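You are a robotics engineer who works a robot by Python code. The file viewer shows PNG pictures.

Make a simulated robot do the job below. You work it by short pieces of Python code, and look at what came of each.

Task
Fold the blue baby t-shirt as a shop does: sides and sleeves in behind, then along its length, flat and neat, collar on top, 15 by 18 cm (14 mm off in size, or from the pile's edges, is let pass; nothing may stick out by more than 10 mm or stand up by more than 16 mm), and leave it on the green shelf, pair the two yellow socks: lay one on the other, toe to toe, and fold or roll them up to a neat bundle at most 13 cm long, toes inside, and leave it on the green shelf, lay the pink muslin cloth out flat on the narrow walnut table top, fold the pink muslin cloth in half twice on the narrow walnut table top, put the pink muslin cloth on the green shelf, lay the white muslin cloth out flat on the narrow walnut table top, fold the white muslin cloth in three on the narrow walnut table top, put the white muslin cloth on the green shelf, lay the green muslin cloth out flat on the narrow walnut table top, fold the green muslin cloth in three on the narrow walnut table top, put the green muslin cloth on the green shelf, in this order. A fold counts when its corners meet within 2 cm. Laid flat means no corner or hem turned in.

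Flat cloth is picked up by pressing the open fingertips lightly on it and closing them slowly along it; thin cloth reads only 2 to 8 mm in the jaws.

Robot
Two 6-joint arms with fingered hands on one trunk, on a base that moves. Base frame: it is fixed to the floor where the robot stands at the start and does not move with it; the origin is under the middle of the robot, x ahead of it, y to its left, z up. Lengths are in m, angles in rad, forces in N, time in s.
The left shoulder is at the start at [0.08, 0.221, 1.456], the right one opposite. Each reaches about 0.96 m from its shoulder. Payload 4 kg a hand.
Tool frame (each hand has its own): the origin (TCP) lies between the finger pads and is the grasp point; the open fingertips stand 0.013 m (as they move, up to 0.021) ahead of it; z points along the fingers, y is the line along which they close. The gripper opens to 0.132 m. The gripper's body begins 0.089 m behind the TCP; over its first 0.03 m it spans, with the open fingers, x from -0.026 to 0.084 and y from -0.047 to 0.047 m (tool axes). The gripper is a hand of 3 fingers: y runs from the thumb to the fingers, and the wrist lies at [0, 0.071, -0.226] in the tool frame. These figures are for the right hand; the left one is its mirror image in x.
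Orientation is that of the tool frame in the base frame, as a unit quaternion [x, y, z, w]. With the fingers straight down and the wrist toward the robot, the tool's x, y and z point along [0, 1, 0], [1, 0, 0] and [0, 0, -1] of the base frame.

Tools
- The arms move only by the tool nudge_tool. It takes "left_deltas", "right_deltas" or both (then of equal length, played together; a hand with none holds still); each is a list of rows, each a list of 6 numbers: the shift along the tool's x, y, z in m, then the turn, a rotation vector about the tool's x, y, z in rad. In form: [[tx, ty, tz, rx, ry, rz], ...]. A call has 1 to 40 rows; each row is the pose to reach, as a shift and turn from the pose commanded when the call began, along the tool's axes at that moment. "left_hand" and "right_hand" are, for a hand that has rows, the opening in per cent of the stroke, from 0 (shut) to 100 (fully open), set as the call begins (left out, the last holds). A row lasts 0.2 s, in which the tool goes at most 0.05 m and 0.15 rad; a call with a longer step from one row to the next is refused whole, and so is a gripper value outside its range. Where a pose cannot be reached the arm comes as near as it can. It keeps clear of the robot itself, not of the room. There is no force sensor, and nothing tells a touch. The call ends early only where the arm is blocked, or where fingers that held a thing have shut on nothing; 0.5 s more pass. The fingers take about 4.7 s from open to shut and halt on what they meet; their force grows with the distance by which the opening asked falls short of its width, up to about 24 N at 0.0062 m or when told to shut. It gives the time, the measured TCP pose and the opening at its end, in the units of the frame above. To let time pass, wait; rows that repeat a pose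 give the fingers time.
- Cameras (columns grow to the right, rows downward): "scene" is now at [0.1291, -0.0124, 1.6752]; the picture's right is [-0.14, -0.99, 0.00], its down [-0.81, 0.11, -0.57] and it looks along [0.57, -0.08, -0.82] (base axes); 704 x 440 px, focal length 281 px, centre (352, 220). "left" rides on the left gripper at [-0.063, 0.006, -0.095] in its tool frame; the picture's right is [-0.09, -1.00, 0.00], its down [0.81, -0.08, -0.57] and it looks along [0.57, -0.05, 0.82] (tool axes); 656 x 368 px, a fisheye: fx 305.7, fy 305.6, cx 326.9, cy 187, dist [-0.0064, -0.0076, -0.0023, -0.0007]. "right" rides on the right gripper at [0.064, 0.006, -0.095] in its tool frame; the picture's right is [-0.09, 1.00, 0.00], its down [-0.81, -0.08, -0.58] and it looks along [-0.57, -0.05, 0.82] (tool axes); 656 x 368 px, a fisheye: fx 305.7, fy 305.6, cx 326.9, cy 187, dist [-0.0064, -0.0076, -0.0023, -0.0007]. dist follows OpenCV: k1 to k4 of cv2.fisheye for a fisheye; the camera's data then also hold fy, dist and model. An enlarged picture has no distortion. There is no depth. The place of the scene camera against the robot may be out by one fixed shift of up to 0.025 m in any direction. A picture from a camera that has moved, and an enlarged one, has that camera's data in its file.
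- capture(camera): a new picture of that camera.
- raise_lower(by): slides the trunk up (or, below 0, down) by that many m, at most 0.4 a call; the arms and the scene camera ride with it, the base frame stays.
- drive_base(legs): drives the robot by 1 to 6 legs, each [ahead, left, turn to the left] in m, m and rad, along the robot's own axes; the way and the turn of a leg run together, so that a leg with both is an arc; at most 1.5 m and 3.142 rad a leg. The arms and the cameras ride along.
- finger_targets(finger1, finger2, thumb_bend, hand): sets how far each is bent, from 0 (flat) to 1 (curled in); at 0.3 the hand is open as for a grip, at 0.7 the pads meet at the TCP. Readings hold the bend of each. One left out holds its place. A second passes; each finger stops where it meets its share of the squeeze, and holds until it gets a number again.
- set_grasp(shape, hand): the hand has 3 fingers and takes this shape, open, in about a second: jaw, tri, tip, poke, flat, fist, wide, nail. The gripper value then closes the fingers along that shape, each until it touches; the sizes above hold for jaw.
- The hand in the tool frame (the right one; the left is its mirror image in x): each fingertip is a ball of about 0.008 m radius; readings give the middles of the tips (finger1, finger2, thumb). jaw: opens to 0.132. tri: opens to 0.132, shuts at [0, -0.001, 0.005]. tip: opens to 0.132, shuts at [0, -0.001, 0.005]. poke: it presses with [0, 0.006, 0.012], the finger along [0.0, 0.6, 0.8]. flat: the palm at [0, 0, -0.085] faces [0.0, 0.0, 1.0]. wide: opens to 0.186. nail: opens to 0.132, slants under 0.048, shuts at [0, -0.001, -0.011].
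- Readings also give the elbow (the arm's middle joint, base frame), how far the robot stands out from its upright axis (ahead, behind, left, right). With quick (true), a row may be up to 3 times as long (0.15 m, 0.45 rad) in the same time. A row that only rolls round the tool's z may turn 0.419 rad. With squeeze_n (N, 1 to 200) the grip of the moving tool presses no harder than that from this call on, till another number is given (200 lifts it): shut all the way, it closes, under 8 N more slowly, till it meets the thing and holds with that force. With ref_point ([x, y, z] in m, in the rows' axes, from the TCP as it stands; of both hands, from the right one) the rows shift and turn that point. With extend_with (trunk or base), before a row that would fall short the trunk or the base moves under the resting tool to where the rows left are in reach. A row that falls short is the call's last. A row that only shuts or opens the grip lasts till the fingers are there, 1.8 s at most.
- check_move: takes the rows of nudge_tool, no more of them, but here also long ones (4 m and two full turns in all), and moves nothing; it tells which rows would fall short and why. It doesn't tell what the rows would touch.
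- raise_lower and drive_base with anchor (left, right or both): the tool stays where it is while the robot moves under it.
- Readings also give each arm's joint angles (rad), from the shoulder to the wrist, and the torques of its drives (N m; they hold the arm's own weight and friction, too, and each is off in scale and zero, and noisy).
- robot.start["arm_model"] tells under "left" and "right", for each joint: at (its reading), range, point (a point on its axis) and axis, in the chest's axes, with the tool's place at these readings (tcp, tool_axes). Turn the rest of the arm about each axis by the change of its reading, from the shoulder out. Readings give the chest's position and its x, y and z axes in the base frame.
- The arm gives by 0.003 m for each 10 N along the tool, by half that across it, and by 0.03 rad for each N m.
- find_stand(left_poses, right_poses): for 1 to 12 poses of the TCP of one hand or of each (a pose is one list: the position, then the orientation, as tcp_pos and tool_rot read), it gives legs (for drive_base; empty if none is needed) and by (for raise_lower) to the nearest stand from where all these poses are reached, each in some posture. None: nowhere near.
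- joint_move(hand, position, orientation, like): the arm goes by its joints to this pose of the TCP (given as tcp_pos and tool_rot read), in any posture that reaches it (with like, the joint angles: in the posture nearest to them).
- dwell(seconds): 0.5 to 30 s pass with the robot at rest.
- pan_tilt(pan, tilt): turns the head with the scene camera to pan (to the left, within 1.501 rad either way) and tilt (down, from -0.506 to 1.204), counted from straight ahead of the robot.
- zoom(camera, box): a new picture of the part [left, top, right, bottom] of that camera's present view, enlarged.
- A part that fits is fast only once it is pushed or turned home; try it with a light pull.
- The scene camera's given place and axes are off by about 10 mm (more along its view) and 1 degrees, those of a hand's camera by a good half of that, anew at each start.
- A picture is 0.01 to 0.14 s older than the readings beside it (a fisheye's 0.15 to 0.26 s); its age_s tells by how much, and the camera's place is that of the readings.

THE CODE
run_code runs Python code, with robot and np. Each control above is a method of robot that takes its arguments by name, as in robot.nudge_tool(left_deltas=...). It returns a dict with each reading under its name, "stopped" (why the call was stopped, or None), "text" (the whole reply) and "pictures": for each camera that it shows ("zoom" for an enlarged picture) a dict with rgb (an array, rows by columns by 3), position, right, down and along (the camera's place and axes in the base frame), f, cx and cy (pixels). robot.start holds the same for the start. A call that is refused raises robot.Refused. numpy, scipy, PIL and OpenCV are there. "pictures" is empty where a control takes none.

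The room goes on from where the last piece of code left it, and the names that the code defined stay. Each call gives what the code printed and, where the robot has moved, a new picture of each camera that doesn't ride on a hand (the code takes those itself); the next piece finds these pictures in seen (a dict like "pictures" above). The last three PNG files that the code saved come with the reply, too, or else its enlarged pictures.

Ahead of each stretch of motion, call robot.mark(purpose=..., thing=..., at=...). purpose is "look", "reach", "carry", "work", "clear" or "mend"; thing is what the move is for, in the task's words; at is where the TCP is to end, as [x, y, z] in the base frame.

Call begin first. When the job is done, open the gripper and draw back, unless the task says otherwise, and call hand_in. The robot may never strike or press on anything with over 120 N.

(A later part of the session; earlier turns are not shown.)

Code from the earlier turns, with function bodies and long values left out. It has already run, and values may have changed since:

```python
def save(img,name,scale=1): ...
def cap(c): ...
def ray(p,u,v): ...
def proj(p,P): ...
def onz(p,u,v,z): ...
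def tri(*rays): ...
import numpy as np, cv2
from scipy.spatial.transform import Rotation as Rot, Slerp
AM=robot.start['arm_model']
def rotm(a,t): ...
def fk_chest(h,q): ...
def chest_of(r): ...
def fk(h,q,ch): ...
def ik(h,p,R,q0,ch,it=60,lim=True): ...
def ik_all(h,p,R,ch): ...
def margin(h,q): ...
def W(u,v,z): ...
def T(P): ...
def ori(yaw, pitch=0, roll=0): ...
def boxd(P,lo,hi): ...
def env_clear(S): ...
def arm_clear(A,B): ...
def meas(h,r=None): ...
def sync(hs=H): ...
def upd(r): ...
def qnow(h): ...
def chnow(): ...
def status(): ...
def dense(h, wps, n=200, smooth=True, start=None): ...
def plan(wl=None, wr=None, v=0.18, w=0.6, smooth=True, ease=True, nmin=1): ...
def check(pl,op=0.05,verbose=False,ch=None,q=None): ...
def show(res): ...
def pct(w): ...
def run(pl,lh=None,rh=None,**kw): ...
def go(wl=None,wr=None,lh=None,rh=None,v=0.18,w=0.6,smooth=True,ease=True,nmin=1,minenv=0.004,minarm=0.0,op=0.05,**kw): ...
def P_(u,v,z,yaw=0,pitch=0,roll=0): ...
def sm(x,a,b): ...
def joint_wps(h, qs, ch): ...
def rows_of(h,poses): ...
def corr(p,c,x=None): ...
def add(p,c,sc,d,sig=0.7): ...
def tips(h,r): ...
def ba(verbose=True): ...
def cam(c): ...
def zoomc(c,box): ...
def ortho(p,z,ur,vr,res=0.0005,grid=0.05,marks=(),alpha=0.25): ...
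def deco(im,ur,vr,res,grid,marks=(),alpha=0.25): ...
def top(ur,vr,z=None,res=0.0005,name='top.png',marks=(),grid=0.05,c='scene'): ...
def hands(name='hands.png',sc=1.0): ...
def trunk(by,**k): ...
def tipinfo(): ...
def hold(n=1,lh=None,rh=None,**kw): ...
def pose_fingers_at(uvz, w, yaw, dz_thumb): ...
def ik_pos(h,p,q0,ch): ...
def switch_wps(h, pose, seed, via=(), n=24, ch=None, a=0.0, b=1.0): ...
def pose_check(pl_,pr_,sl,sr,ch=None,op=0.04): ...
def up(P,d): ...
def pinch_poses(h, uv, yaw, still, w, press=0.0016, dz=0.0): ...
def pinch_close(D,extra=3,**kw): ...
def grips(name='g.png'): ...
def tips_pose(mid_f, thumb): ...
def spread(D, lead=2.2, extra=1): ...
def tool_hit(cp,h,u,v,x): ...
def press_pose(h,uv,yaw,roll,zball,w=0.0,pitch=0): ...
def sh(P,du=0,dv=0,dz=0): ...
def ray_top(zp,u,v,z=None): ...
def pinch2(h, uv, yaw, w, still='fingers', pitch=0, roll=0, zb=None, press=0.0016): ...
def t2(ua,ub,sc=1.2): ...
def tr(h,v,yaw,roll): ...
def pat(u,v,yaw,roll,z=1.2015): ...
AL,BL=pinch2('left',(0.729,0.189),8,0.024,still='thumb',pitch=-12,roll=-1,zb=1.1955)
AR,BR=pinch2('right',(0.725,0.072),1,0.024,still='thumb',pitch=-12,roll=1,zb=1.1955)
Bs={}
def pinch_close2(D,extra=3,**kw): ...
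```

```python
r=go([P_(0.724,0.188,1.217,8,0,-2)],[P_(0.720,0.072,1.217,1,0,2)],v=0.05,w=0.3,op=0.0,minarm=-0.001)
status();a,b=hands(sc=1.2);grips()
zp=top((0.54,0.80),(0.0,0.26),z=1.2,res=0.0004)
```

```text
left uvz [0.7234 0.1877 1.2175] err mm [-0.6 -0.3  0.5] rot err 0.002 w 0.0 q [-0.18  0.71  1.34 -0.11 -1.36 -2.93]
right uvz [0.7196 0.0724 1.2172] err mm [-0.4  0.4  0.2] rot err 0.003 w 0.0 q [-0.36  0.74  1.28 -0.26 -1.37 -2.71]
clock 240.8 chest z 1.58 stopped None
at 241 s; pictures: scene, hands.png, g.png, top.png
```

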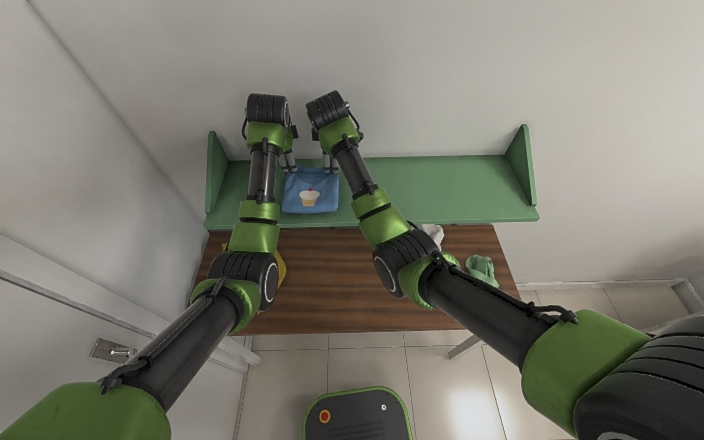

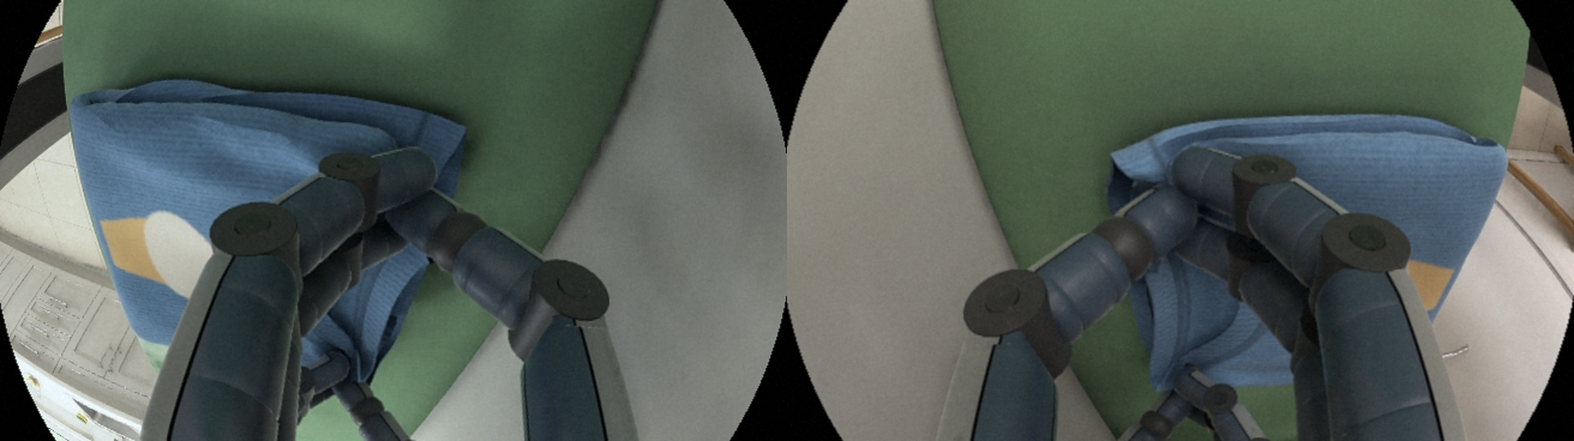

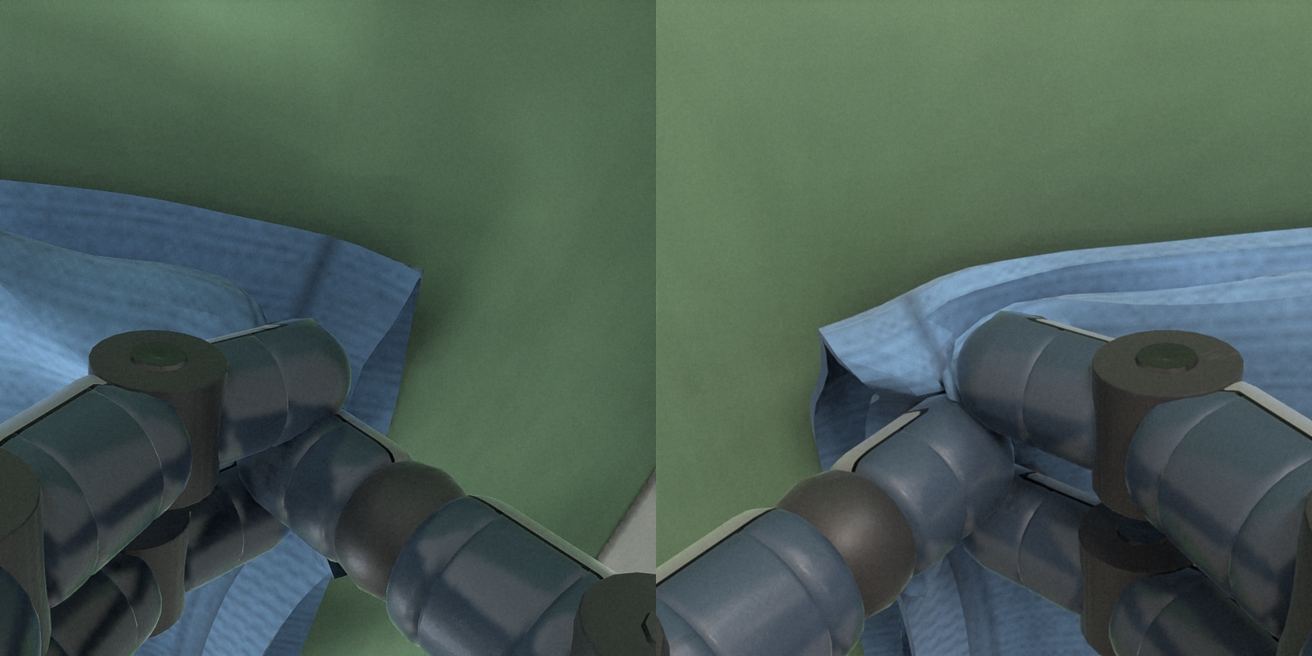

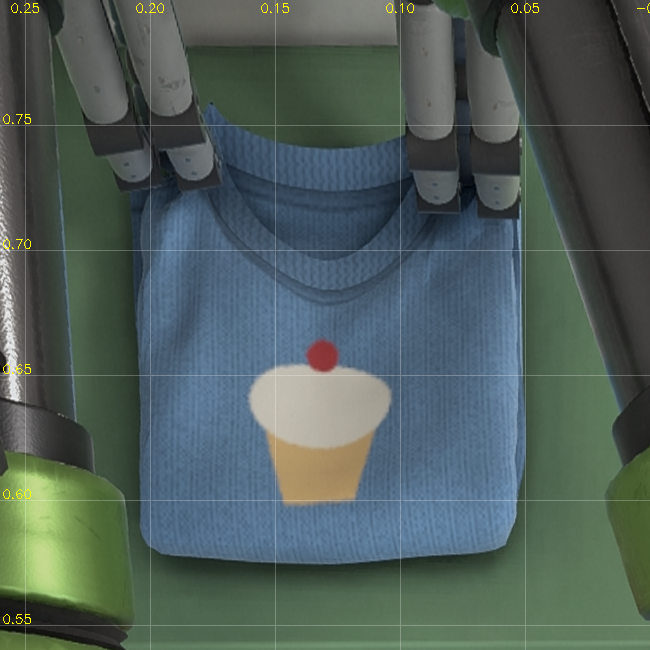

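```python
robot.mark(purpose='mend',thing='blue baby t-shirt',at=W(0.720,0.072,1.214).tolist())
r=go(None,[P_(0.720,0.072,1.214,1,0,2)],rh=0.022,v=0.05,w=0.3,op=0.022,nmin=4,minarm=-0.001)
status();a,b=hands(sc=1.2)
zr=zoomc('right',[200,40,460,260]);save(zr['rgb'],'zr.png')
zp=top((0.54,0.80),(0.0,0.26),z=1.2,res=0.0004)
```

```text
left uvz [0.7235 0.1877 1.2175] err mm [-0.5 -0.3  0.5] rot err 0.002 w 0.0 q [-0.18  0.71  1.34 -0.11 -1.36 -2.93]
right uvz [0.7191 0.0723 1.2145] err mm [-0.9  0.3  0.5] rot err 0.003 w 0.0237 q [-0.36  0.74  1.28 -0.26 -1.37 -2.71]
clock 242.6 chest z 1.58 stopped None
at 243 s; pictures: scene, hands.png, zr.png, top.png
```

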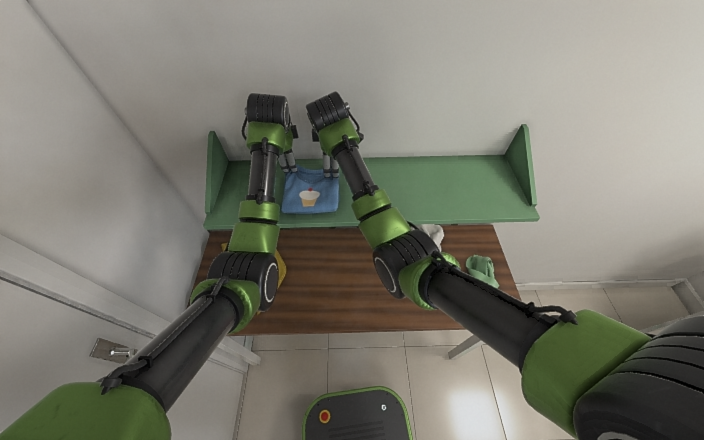

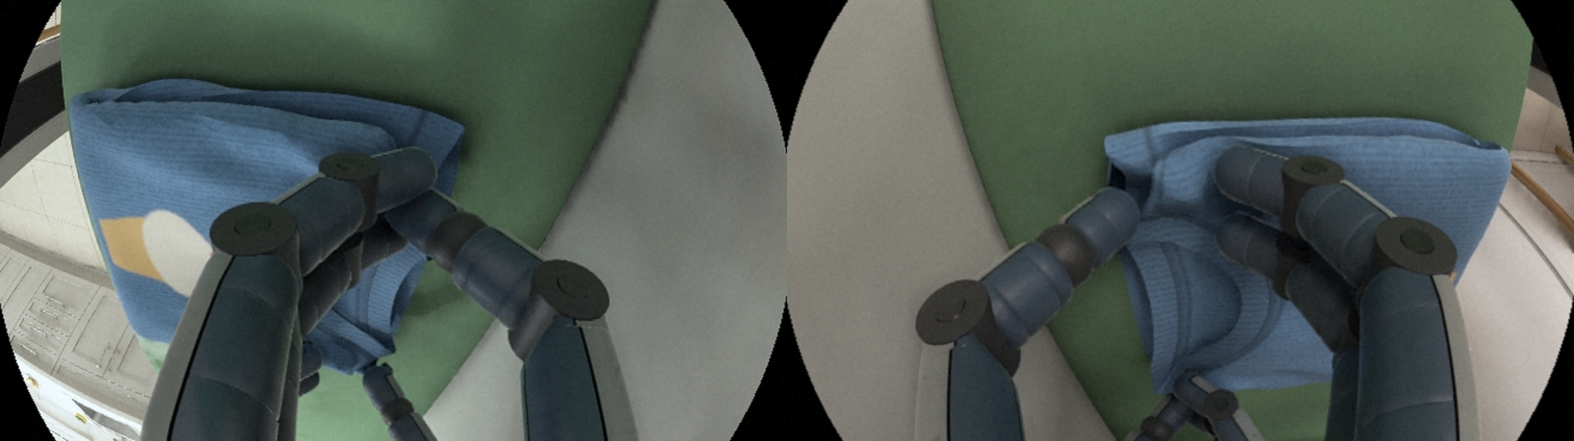

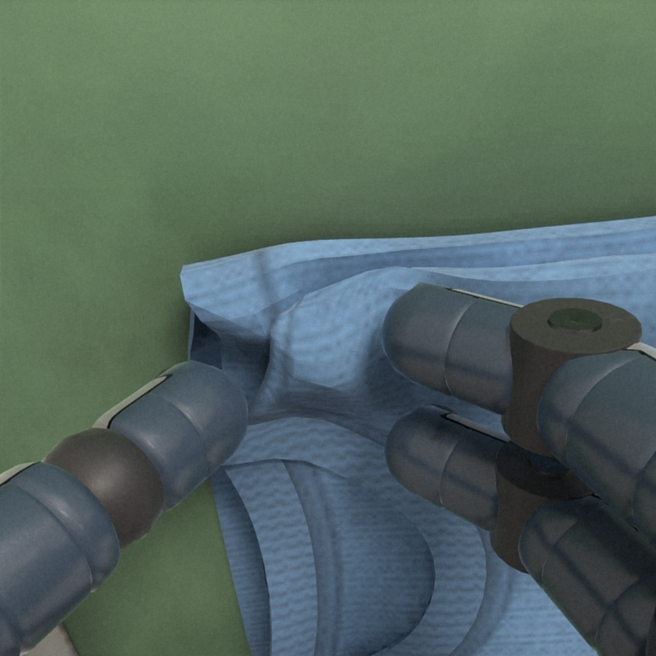

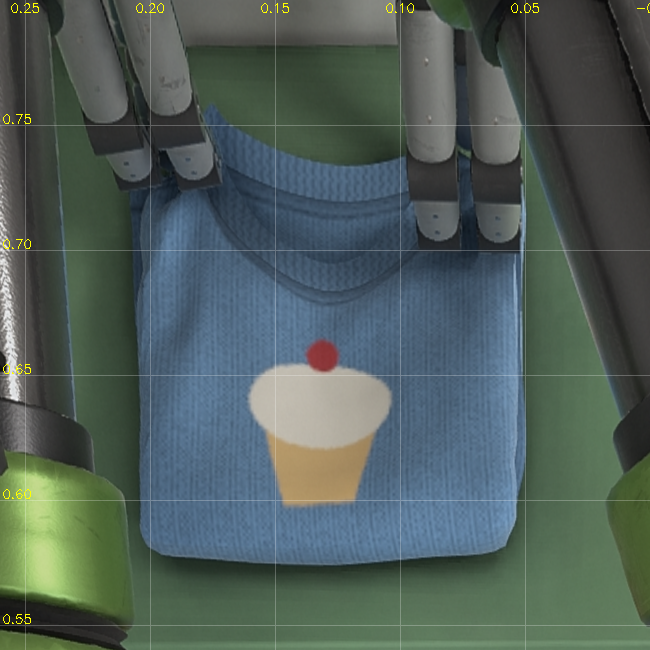

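```python
zl=zoomc('left',[250,230,390,350]);zr=zoomc('right',[240,80,380,220])
print(zl['rgb'].shape,zr['rgb'].shape)
def side(*ims,name='s.png'):
    hmax=max(i.shape[0] for i in ims)
    save(np.hstack([np.pad(i,((0,hmax-i.shape[0]),(0,0),(0,0))) for i in ims]),name)
side(zl['rgb'],zr['rgb'])
import inspect
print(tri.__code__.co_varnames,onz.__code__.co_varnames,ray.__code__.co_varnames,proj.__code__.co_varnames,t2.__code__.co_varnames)
```

```text
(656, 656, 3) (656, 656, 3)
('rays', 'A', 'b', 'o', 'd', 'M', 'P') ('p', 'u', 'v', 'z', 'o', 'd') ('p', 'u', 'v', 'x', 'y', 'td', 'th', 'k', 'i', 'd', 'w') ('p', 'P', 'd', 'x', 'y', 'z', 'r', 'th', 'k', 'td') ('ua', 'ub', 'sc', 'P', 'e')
at 243 s; pictures: s.png
```

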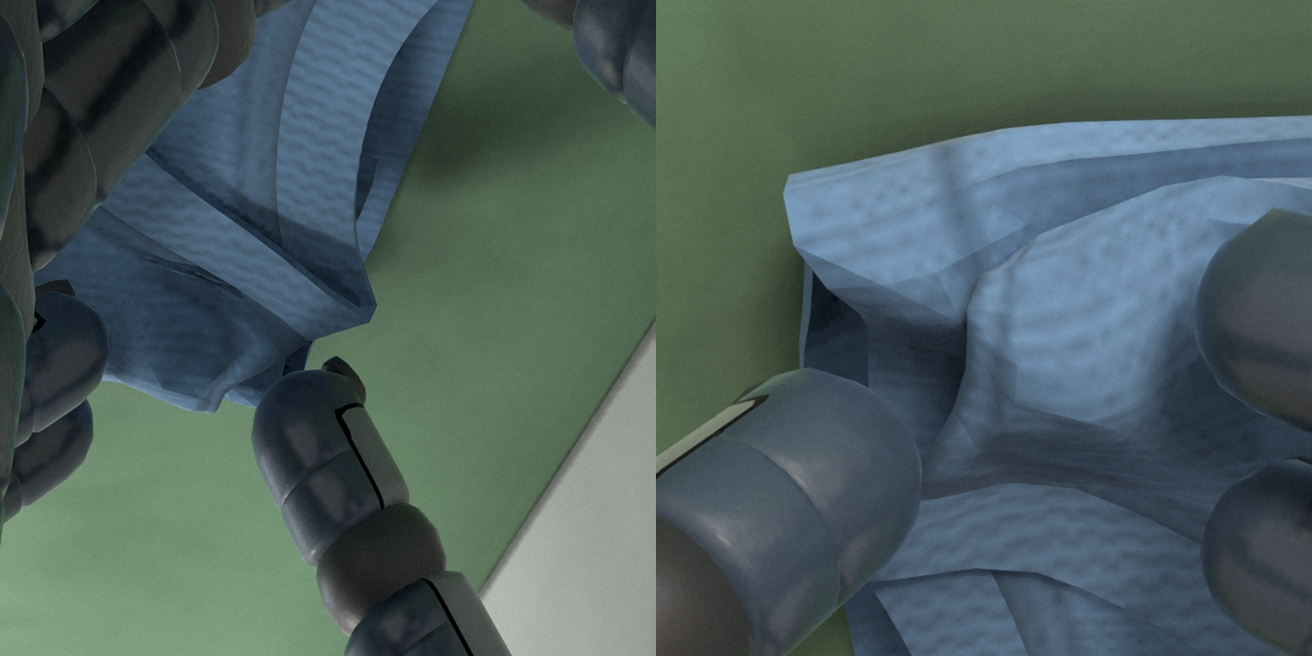

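```python
def tz(pa,ua,pb,ub):
    out=tri([ray(pa,*ua),ray(pb,*ub)])
    return out
for nm,ua,ub in (('tip',(377,305),(218,582)),('seam',(311,340),(268,497)),('corner',(215,410),(374,238)),('corner2',(210,390),(316,290)),('band',(275,252),(335,570))):
    o=tz(zl,ua,zr,ub);print(nm,T(o[0]),o[1])
for z in (1.187,1.192,1.197):
    print(z,[np.round(T(onz(zr,*p,z)),4) for p in ((130,176),(150,257),(146,360))], np.round(T(onz(zl,365,262,z)),4))
tipinfo()
```

```text
Traceback (most recent call last):
  File "code101", line 5, in <module>
    o=tz(zl,ua,zr,ub);print(nm,T(o[0]),o[1])
  File "code101", line 2, in tz
    out=tri([ray(pa,*ua),ray(pb,*ub)])
  File "code3", line 25, in tri
    M=np.eye(3)-np.outer(d,d);A+=M;b+=M@o
      ~~~~~~~~~^~~~~~~~~~~~~~
ValueError: operands could not be broadcast together with shapes (3,3) (6,6)
at 243 s; pictures: none, as the robot has not moved
```

```python
print(ray(zl,377,305))
def tz(pa,ua,pb,ub):
    ra=ray(pa,*ua);rb=ray(pb,*ub)
    try:
        return tri(ra,rb)
    except Exception as e:
        print(e)
for nm,ua,ub in (('tip',(377,305),(218,582)),('seam',(311,340),(268,497)),('corner',(215,410),(374,238)),('corner2',(210,390),(316,290)),('band',(275,252),(335,570))):
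    o=tz(zl,ua,zr,ub);print(nm,T(o[0]),o[1])
for z in (1.187,1.192,1.197):
    print(z,[np.round(T(onz(zr,*p,z)),4) for p in ((130,176),(150,257),(146,360))], np.round(T(onz(zl,365,262,z)),4))
tipinfo()
```

```text
(array([0.7293, 0.1709, 1.3114]), array([ 0.1067, -0.8261, -0.5533]))
tip [0.7416 0.092  1.2026] [0.00308840764452204, 0.0030884076445220924]
seam [0.7346 0.0815 1.2032] [0.002443702627013528, 0.0024437026270135577]
corner [0.7233 0.0569 1.2025] [0.0030794559439781813, 0.003079455943977981]
corner2 [0.7251 0.0611 1.2019] [0.0003304382686881231, 0.00033043826868808763]
band [0.7282 0.0941 1.1984] [0.0005735032383099858, 0.0005735032383096564]
1.187 [array([0.7425, 0.0562, 1.187 ]), array([0.7422, 0.0643, 1.187 ]), array([0.7447, 0.0752, 1.187 ])] [0.7457 0.0792 1.187 ]
1.192 [array([0.7412, 0.0542, 1.192 ]), array([0.741 , 0.0619, 1.192 ]), array([0.7434, 0.0724, 1.192 ])] [0.7441 0.0861 1.192 ]
1.197 [array([0.74  , 0.0522, 1.197 ]), array([0.7398, 0.0595, 1.197 ]), array([0.742 , 0.0695, 1.197 ])] [0.7425 0.0929 1.197 ]
left tips uvz [[0.7227, 0.2, 1.2133], [0.7213, 0.1756, 1.2119], [0.7263, 0.1885, 1.2146]] bend [0.73, 0.71, 0.7] tq [0.87, 21.26, -0.36, 8.7, -0.13, 0.55, -0.1]
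right tips uvz [[0.7003, 0.0608, 1.2092], [0.7004, 0.0841, 1.2099], [0.739, 0.0737, 1.2104]] bend [0.63, 0.63, 0.63] tq [-1.22, 23.44, -0.27, 8.54, -0.38, 0.45, -0.14]
at 243 s; pictures: none, as the robot has not moved
```

```python
ia=ortho(a,1.190,(0.55,0.79),(0.02,0.24),0.0004,grid=0.02);ib=ortho(b,1.190,(0.55,0.79),(0.02,0.24),0.0004,grid=0.02)
side(ia,ib)
print(T(onz(a,465/1.2,129/1.2,1.19)),T(onz(a,72/1.2,97/1.2,1.198)),T(onz(b,(1508-787)/1.2,150/1.2,1.198)))
```

```text
[0.7412 0.2089 1.19  ] [0.5781 0.2008 1.198 ] [0.5779 0.0584 1.198 ]
at 243 s; pictures: s.png
```

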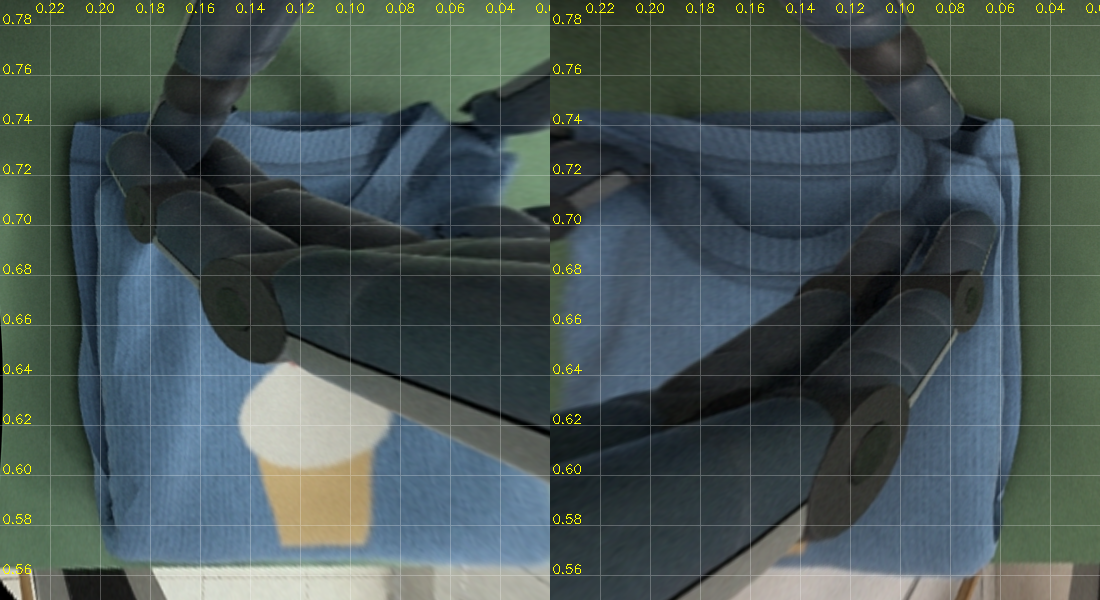

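```python
A2=P_(0.7245,0.0725,1.2045,1,-2,1.5);B2=P_(0.7290,0.0725,1.2065,1,0,1.5)
robot.mark(purpose='mend',thing='blue baby t-shirt',at=B2[0].tolist())
r=go(None,[P_(0.7245,0.0725,1.212,1,-1,1.5),A2],v=0.04,w=0.3,op=0.022,minarm=-0.002,minenv=0.002)
status();a,b=hands(sc=1.2)
zl=zoomc('left',[250,230,390,350]);zr=zoomc('right',[240,80,380,220]);side(zl['rgb'],zr['rgb'])
```

```text
left uvz [0.7233 0.1877 1.2175] err mm [-0.7 -0.3  0.5] rot err 0.002 w 0.0 q [-0.18  0.71  1.34 -0.11 -1.36 -2.93]
right uvz [0.7241 0.0723 1.2052] err mm [-0.4 -0.2  0.7] rot err 0.002 w 0.0238 q [-0.35  0.77  1.21 -0.26 -1.35 -2.71]
clock 243.9 chest z 1.58 stopped None
at 244 s; pictures: scene, hands.png, s.png
```

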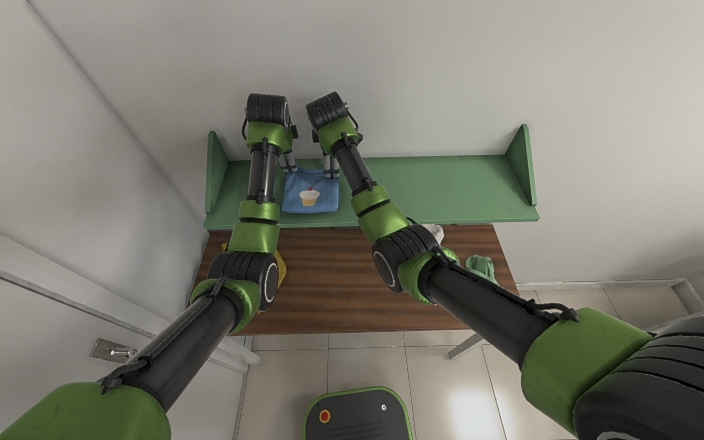

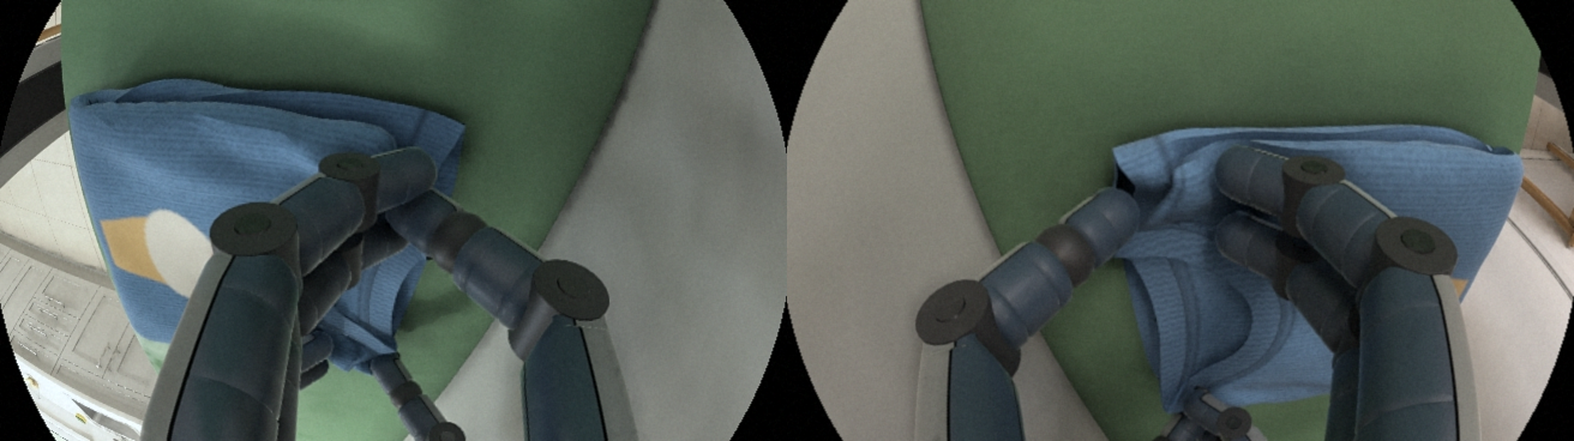

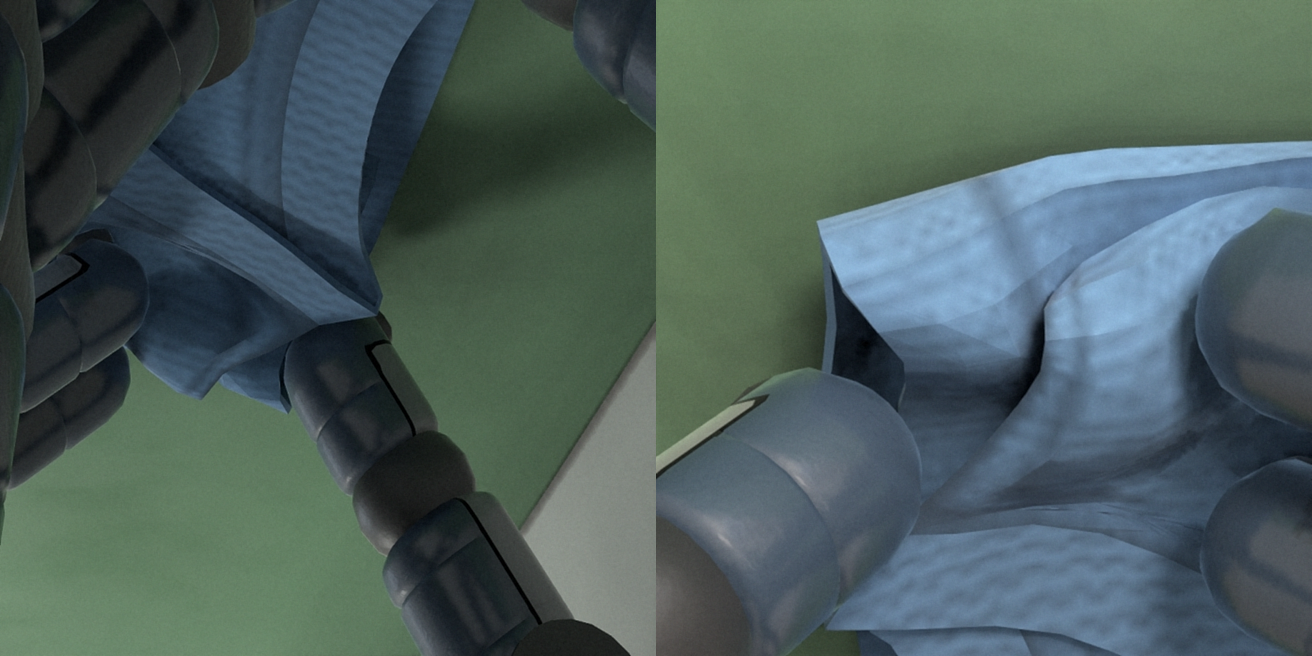

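```python
for nm,ua,ub in (('hemtop',(281,372),(249,362)),('hemtop2',(281,372),(247,410)),('hemcorner',(287,411),(162,221)),('corner',(202,398),(418,268)),('corner2',(215,362),(389,312)),('seam',(315,324),(255,535)),('tip',(378,313),(171,629))):
    o=tz(zl,ua,zr,ub);print(nm,T(o[0]),np.round(o[1][0],4))
tipinfo()
```

```text
hemtop [0.7355 0.0637 1.1987] 0.0002
hemtop2 [0.7355 0.0669 1.2007] 0.0007
hemcorner [0.7396 0.0513 1.1982] 0.0009
corner [0.7228 0.056  1.2004] 0.0012
corner2 [0.7245 0.0613 1.197 ] 0.0003
seam [0.7375 0.0801 1.2   ] 0.0
tip [0.7458 0.0882 1.2021] 0.0003
left tips uvz [[0.7225, 0.1999, 1.2133], [0.7211, 0.1755, 1.2119], [0.7261, 0.1885, 1.2146]] bend [0.73, 0.71, 0.7] tq [0.8, 21.74, -0.22, 8.27, -0.11, 0.61, -0.09]
right tips uvz [[0.7047, 0.0604, 1.2004], [0.7053, 0.084, 1.2012], [0.7439, 0.0736, 1.2004]] bend [0.63, 0.63, 0.63] tq [-1.16, 24.7, 0.15, 8.46, -0.31, 0.53, -0.01]
at 244 s; pictures: none, as the robot has not moved
```

```python
robot.mark(purpose='mend',thing='blue baby t-shirt',at=W(0.738,0.083,1.232).tolist())
r=go([P_(0.727,0.188,1.230,8,5,-4),P_(0.731,0.188,1.245,8,12,-6)],[P_(0.727,0.074,1.222,1,5,4),P_(0.738,0.083,1.234,1,12,6)],v=0.05,w=0.3,op=0.024,minarm=-0.002,minenv=0.002)
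status();a,b=hands(sc=1.2)
zl=zoomc('left',[220,200,388,368]);zr=zoomc('right',[230,70,400,240]);side(zl['rgb'],zr['rgb'])
zp=top((0.54,0.80),(0.0,0.26),z=1.2,res=0.0004)
```

```text
left uvz [0.73   0.1881 1.2456] err mm [-1.   0.1  0.6] rot err 0.003 w 0.0 q [-0.16  0.62  1.53 -0.05 -1.25 -2.92]
right uvz [0.7378 0.083  1.2351] err mm [-0.2  0.   1.1] rot err 0.003 w 0.0234 q [-0.37  0.66  1.41 -0.31 -1.21 -2.68]
clock 245.8 chest z 1.58 stopped None
at 246 s; pictures: scene, hands.png, s.png, top.png
```

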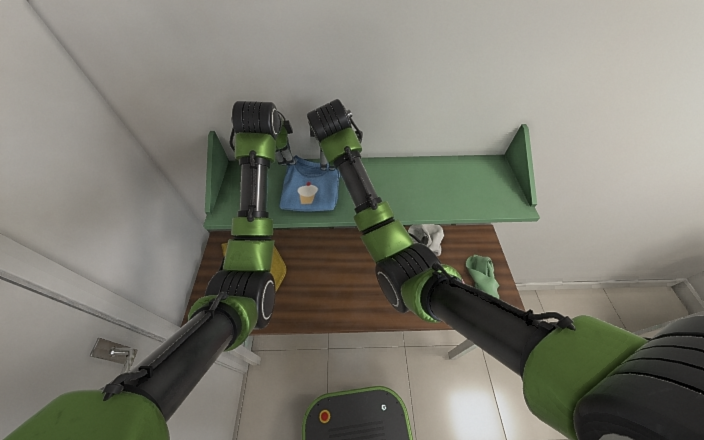

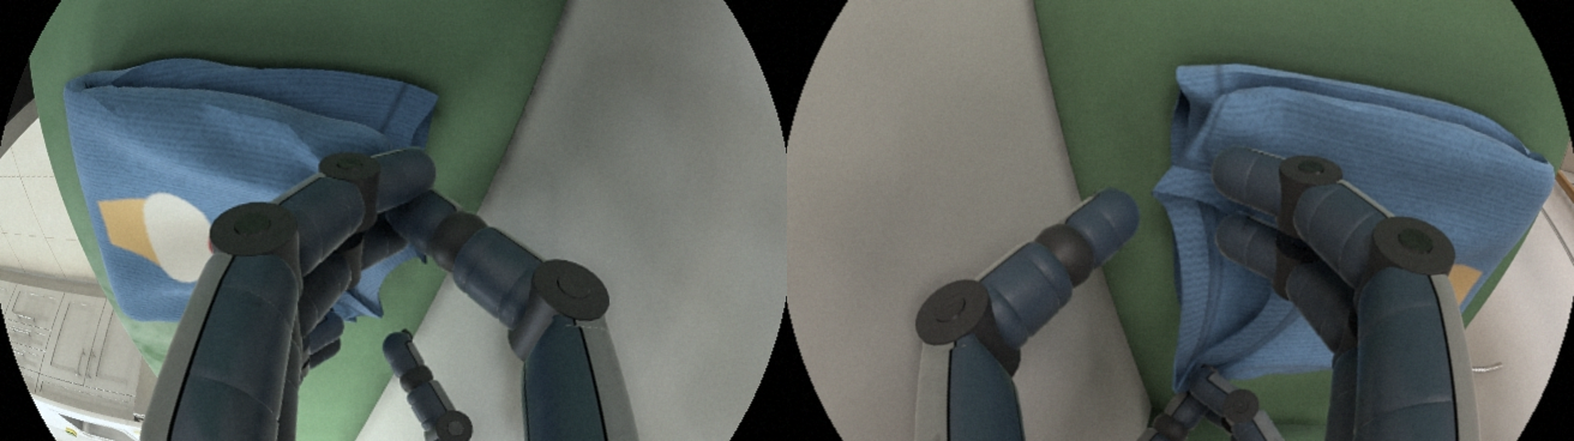

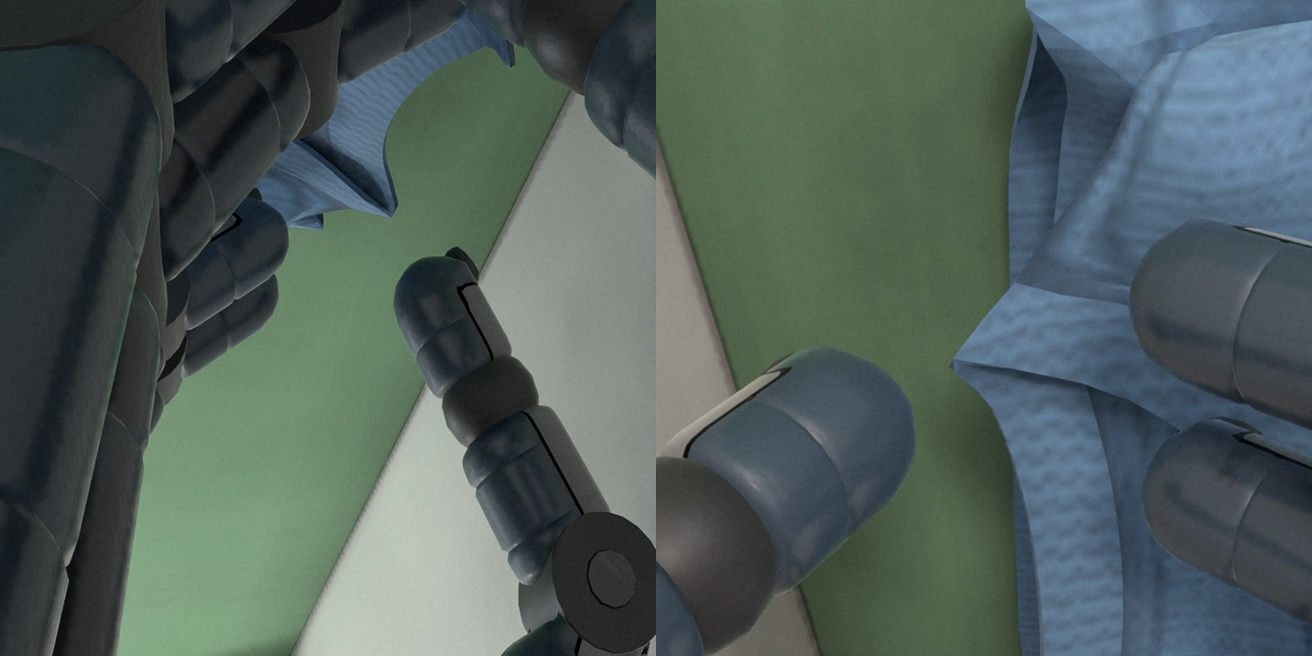

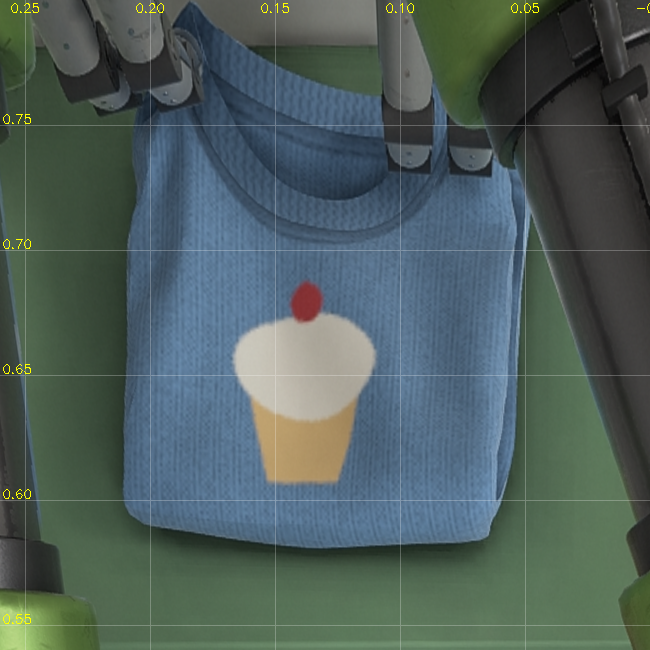

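```python
for nm,ua,ub in (('tip',(392,215),(296,362)),('seam',(330,211),(358,285)),('hemcorner',(322,227),(371,8))):
    o=tz(zl,ua,zr,ub);print(nm,T(o[0]),np.round(o[1][0],4))
print('hem L',T(onz(a,438/1.2,97/1.2,1.19)),'hem R',T(onz(b,(1177-787)/1.2,67/1.2,1.194)))
print('fold L',T(onz(a,66/1.2,84/1.2,1.198)),'fold R',T(onz(b,(1552-787)/1.2,168/1.2,1.196)))
ia=ortho(a,1.190,(0.55,0.79),(0.02,0.24),0.0004,grid=0.02);ib=ortho(b,1.190,(0.55,0.79),(0.02,0.24),0.0004,grid=0.02)
side(ia,ib)
```

```text
tip [0.7496 0.0862 1.2188] 0.0004
seam [0.7407 0.0787 1.2131] 0.0027
hemcorner [0.7422 0.0532 1.2003] 0.0004
hem L [0.7523 0.2065 1.19  ] hem R [0.7439 0.0502 1.194 ]
fold L [0.5914 0.2074 1.198 ] fold R [0.5771 0.0697 1.196 ]
at 246 s; pictures: s.png
```

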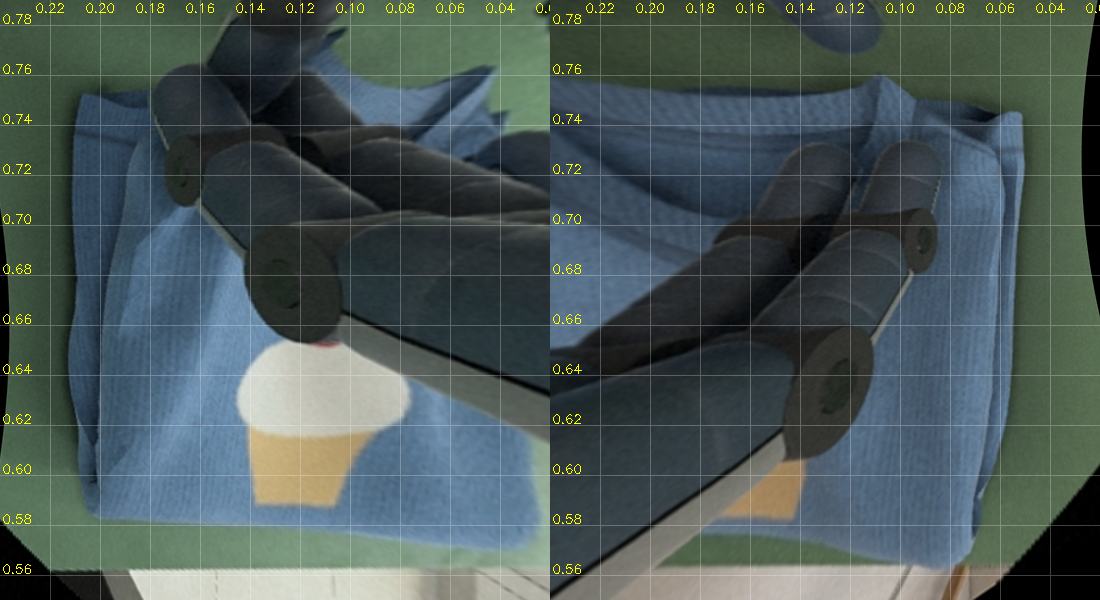

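```python
A3=P_(0.7395,0.082,1.2145,1,-1,3)
robot.mark(purpose='mend',thing='blue baby t-shirt',at=A3[0].tolist())
r=go(None,[P_(0.7405,0.0825,1.225,1,3,4),A3],v=0.05,w=0.4,op=0.024,minarm=-0.002,minenv=0.002)
status();a,b=hands(sc=1.2)
zl=zoomc('left',[220,200,388,368]);zr=zoomc('right',[230,70,400,240]);side(zl['rgb'],zr['rgb']);tipinfo()
```

```text
{'ik': 0, 'mar': (0.31, 'right', 2, [-0.36, 0.76, 1.26, -0.27, -1.27, -2.69]), 'env': (-0.004, 'thumb', 'wall', 'right', 4), 'arm': (0.034, 'wrist', 'wrist', 1), 'jump': 0.07, 'N': 6} {'left': [-0.16, 0.62, 1.53, -0.05, -1.25, -2.92], 'right': [-0.35, 0.82, 1.12, -0.24, -1.3, -2.7]}
Traceback (most recent call last):
  File "code108", line 3, in <module>
    r=go(None,[P_(0.7405,0.0825,1.225,1,3,4),A3],v=0.05,w=0.4,op=0.024,minarm=-0.002,minenv=0.002)
RuntimeError: plan check failed
at 246 s; pictures: none, as the robot has not moved
```

```python
robot.mark(purpose='mend',thing='blue baby t-shirt',at=W(0.702,0.188,1.286).tolist())
r=go([P_(0.720,0.188,1.266,8,12,-6),P_(0.702,0.188,1.286,8,12,-6)],[P_(0.733,0.081,1.258,1,10,5),P_(0.716,0.079,1.280,1,6,4)],v=0.06,w=0.4,op=0.024,minarm=-0.002,minenv=0.002)
status();a,b=hands(sc=1.2)
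zl=zoomc('left',[220,200,388,368]);zr=zoomc('right',[230,70,400,240]);side(zl['rgb'],zr['rgb'])
```

```text
left uvz [0.7015 0.1879 1.2862] err mm [-0.5 -0.1  0.2] rot err 0.001 w 0.0 q [-0.16  0.61  1.69 -0.05 -1.4  -2.92]
right uvz [0.7156 0.0788 1.2801] err mm [-0.4 -0.2  0.1] rot err 0.004 w 0.0234 q [-0.38  0.74  1.46 -0.28 -1.43 -2.73]
clock 247.7 chest z 1.58 stopped None
at 248 s; pictures: scene, hands.png, s.png
```

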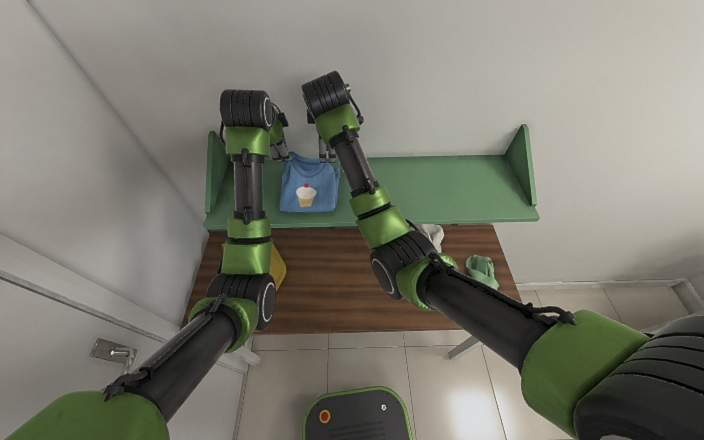

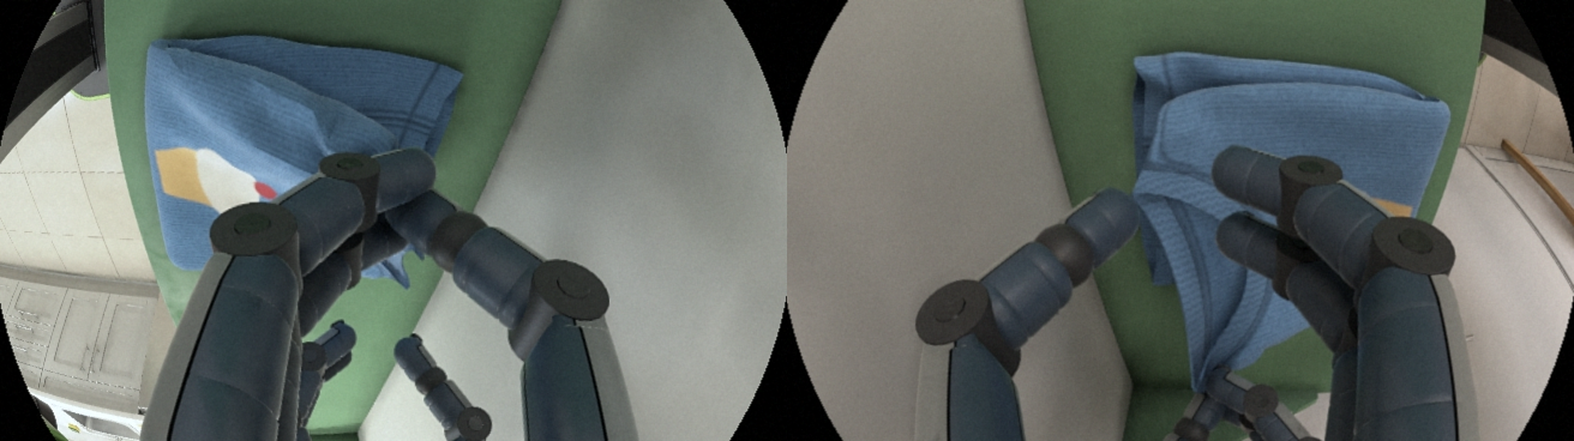

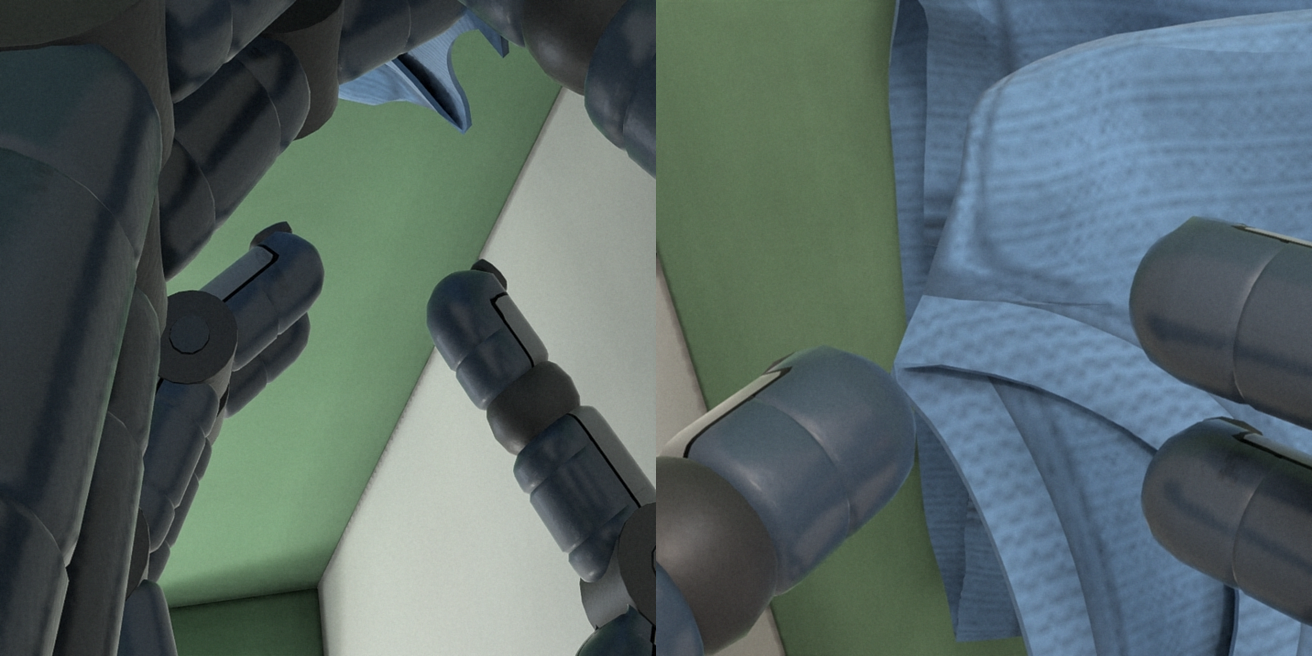

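```python
for nm,ua,ub in (('tip',(465,131),(238,362)),('seam',(412,101),(266,296)),('gap',(398,58),(450,410))):
    o=tz(zl,ua,zr,ub);print(nm,T(o[0]),np.round(o[1][0],4))
zs=zoomc('scene',[270,130,360,220]);save(zs['rgb'],'zs.png')
for z in (1.21,1.22,1.23,1.24):
    P=onz(zr,330,92,z);print(z,T(P),proj(zs,P[None]),proj(zl,P[None]))
print('hem L',T(onz(a,463/1.2,73/1.2,1.19)),'hem R',T(onz(b,(1136-787)/1.2,58/1.2,1.196)))
```

```text
tip [0.7384 0.0938 1.2439] 0.0004
seam [0.7327 0.0893 1.2326] 0.0037
gap [0.7156 0.1091 1.2363] 0.0049
1.21 [0.7285 0.0698 1.21  ] [[436.8403 188.2365]] [[378.273   83.4607]]
1.22 [0.7267 0.0661 1.22  ] [[441.9756 178.0638]] [[374.4861 123.4952]]
1.23 [0.725  0.0624 1.23  ] [[447.2278 167.6597]] [[370.5334 165.2831]]
1.24 [0.7233 0.0588 1.24  ] [[452.6009 157.0161]] [[366.4036 208.942 ]]
hem L [0.7506 0.2079 1.19  ] hem R [0.742  0.0499 1.196 ]
at 248 s; pictures: zs.png
```

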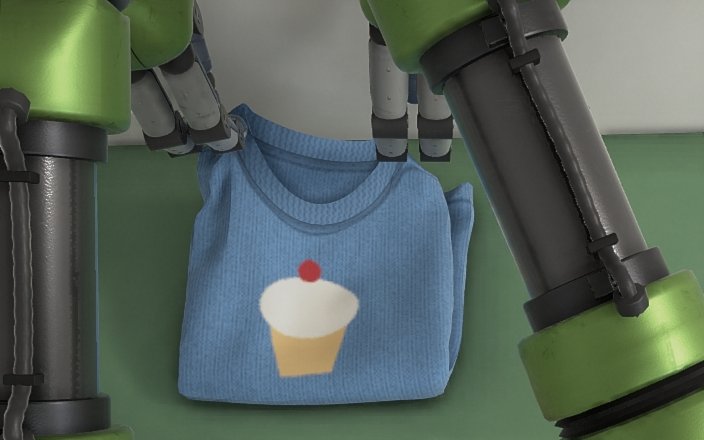

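```python
print(AM['right']['range'])
for PL,PR in ((P_(0.66,0.19,1.325,8,20,-6),P_(0.70,0.088,1.275,1,5,8)),(P_(0.66,0.19,1.325,10,25,-6),P_(0.69,0.088,1.31,1,10,8)),(P_(0.60,0.19,1.345,10,30,-6),P_(0.60,0.088,1.355,1,30,6)),(P_(0.55,0.185,1.37,12,40,-6),P_(0.55,0.085,1.38,1,40,6))):
    pose_check(PL,PR,qnow('left'),qnow('right'),op=0.024)
```

```text
[[-1.8675, 1.8675], [-1.15192, 2.16421], [0.0, 0.0], [0.03491, 2.56563], [-2.86234, 2.86234], [-2.00713, 2.00713], [-3.00197, 3.00197]]
[-0.16  0.51  1.95 -0.06 -1.42 -2.93] 0.0 [-0.37  0.71  1.5  -0.23 -1.44 -2.69] 0.0 (0.095, 'thumb', 'wall') (0.041, 'thumb', 'wall') (0.054, 'flange', 'wrist')
[-0.17  0.46  2.   -0.09 -1.33 -2.89] 0.0 [-0.4   0.69  1.62 -0.28 -1.46 -2.71] 0.0 (0.1, 'thumb', 'wall') (0.055, 'thumb', 'wall') (0.058, 'flange', 'wrist')
[-0.18  0.33  2.25 -0.1  -1.37 -2.89] 0.0 [-0.6   0.44  2.09 -0.58 -1.4  -2.71] 0.0 (0.142, 'fing', 'shelf') (0.152, 'fing', 'shelf') (0.031, 'wrist', 'wrist')
[-0.23  0.17  2.47 -0.18 -1.27 -2.84] 0.0 [-0.72  0.32  2.27 -0.75 -1.33 -2.7 ] 0.0 (0.165, 'fing', 'shelf') (0.175, 'fing', 'shelf') (0.026, 'wrist', 'wrist')
at 248 s; pictures: none, as the robot has not moved
```

```python
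robot.mark(purpose='mend',thing='blue baby t-shirt',at=W(0.662,0.188,1.322).tolist())
r=go([P_(0.683,0.188,1.306,8,15,-6),P_(0.662,0.188,1.322,9,18,-6)],[P_(0.708,0.085,1.296,1,4,7),P_(0.700,0.092,1.306,1,2,10)],v=0.06,w=0.4,op=0.024,minarm=-0.002,minenv=0.002)
status();a,b=hands(sc=1.2)
zl=zoomc('left',[250,160,418,328]);zr=zoomc('right',[230,70,400,240]);side(zl['rgb'],zr['rgb'])
zs=zoomc('scene',[265,120,365,220]);save(zs['rgb'],'zs.png')
```

```text
left uvz [0.6615 0.188  1.3218] err mm [-0.5 -0.  -0.2] rot err 0.005 w 0.0 q [-0.17  0.53  1.93 -0.07 -1.46 -2.92]
right uvz [0.6996 0.092  1.3064] err mm [-0.4 -0.   0.4] rot err 0.007 w 0.0234 q [-0.36  0.77  1.5  -0.18 -1.52 -2.69]
clock 249.6 chest z 1.58 stopped None
at 250 s; pictures: scene, hands.png, s.png, zs.png
```

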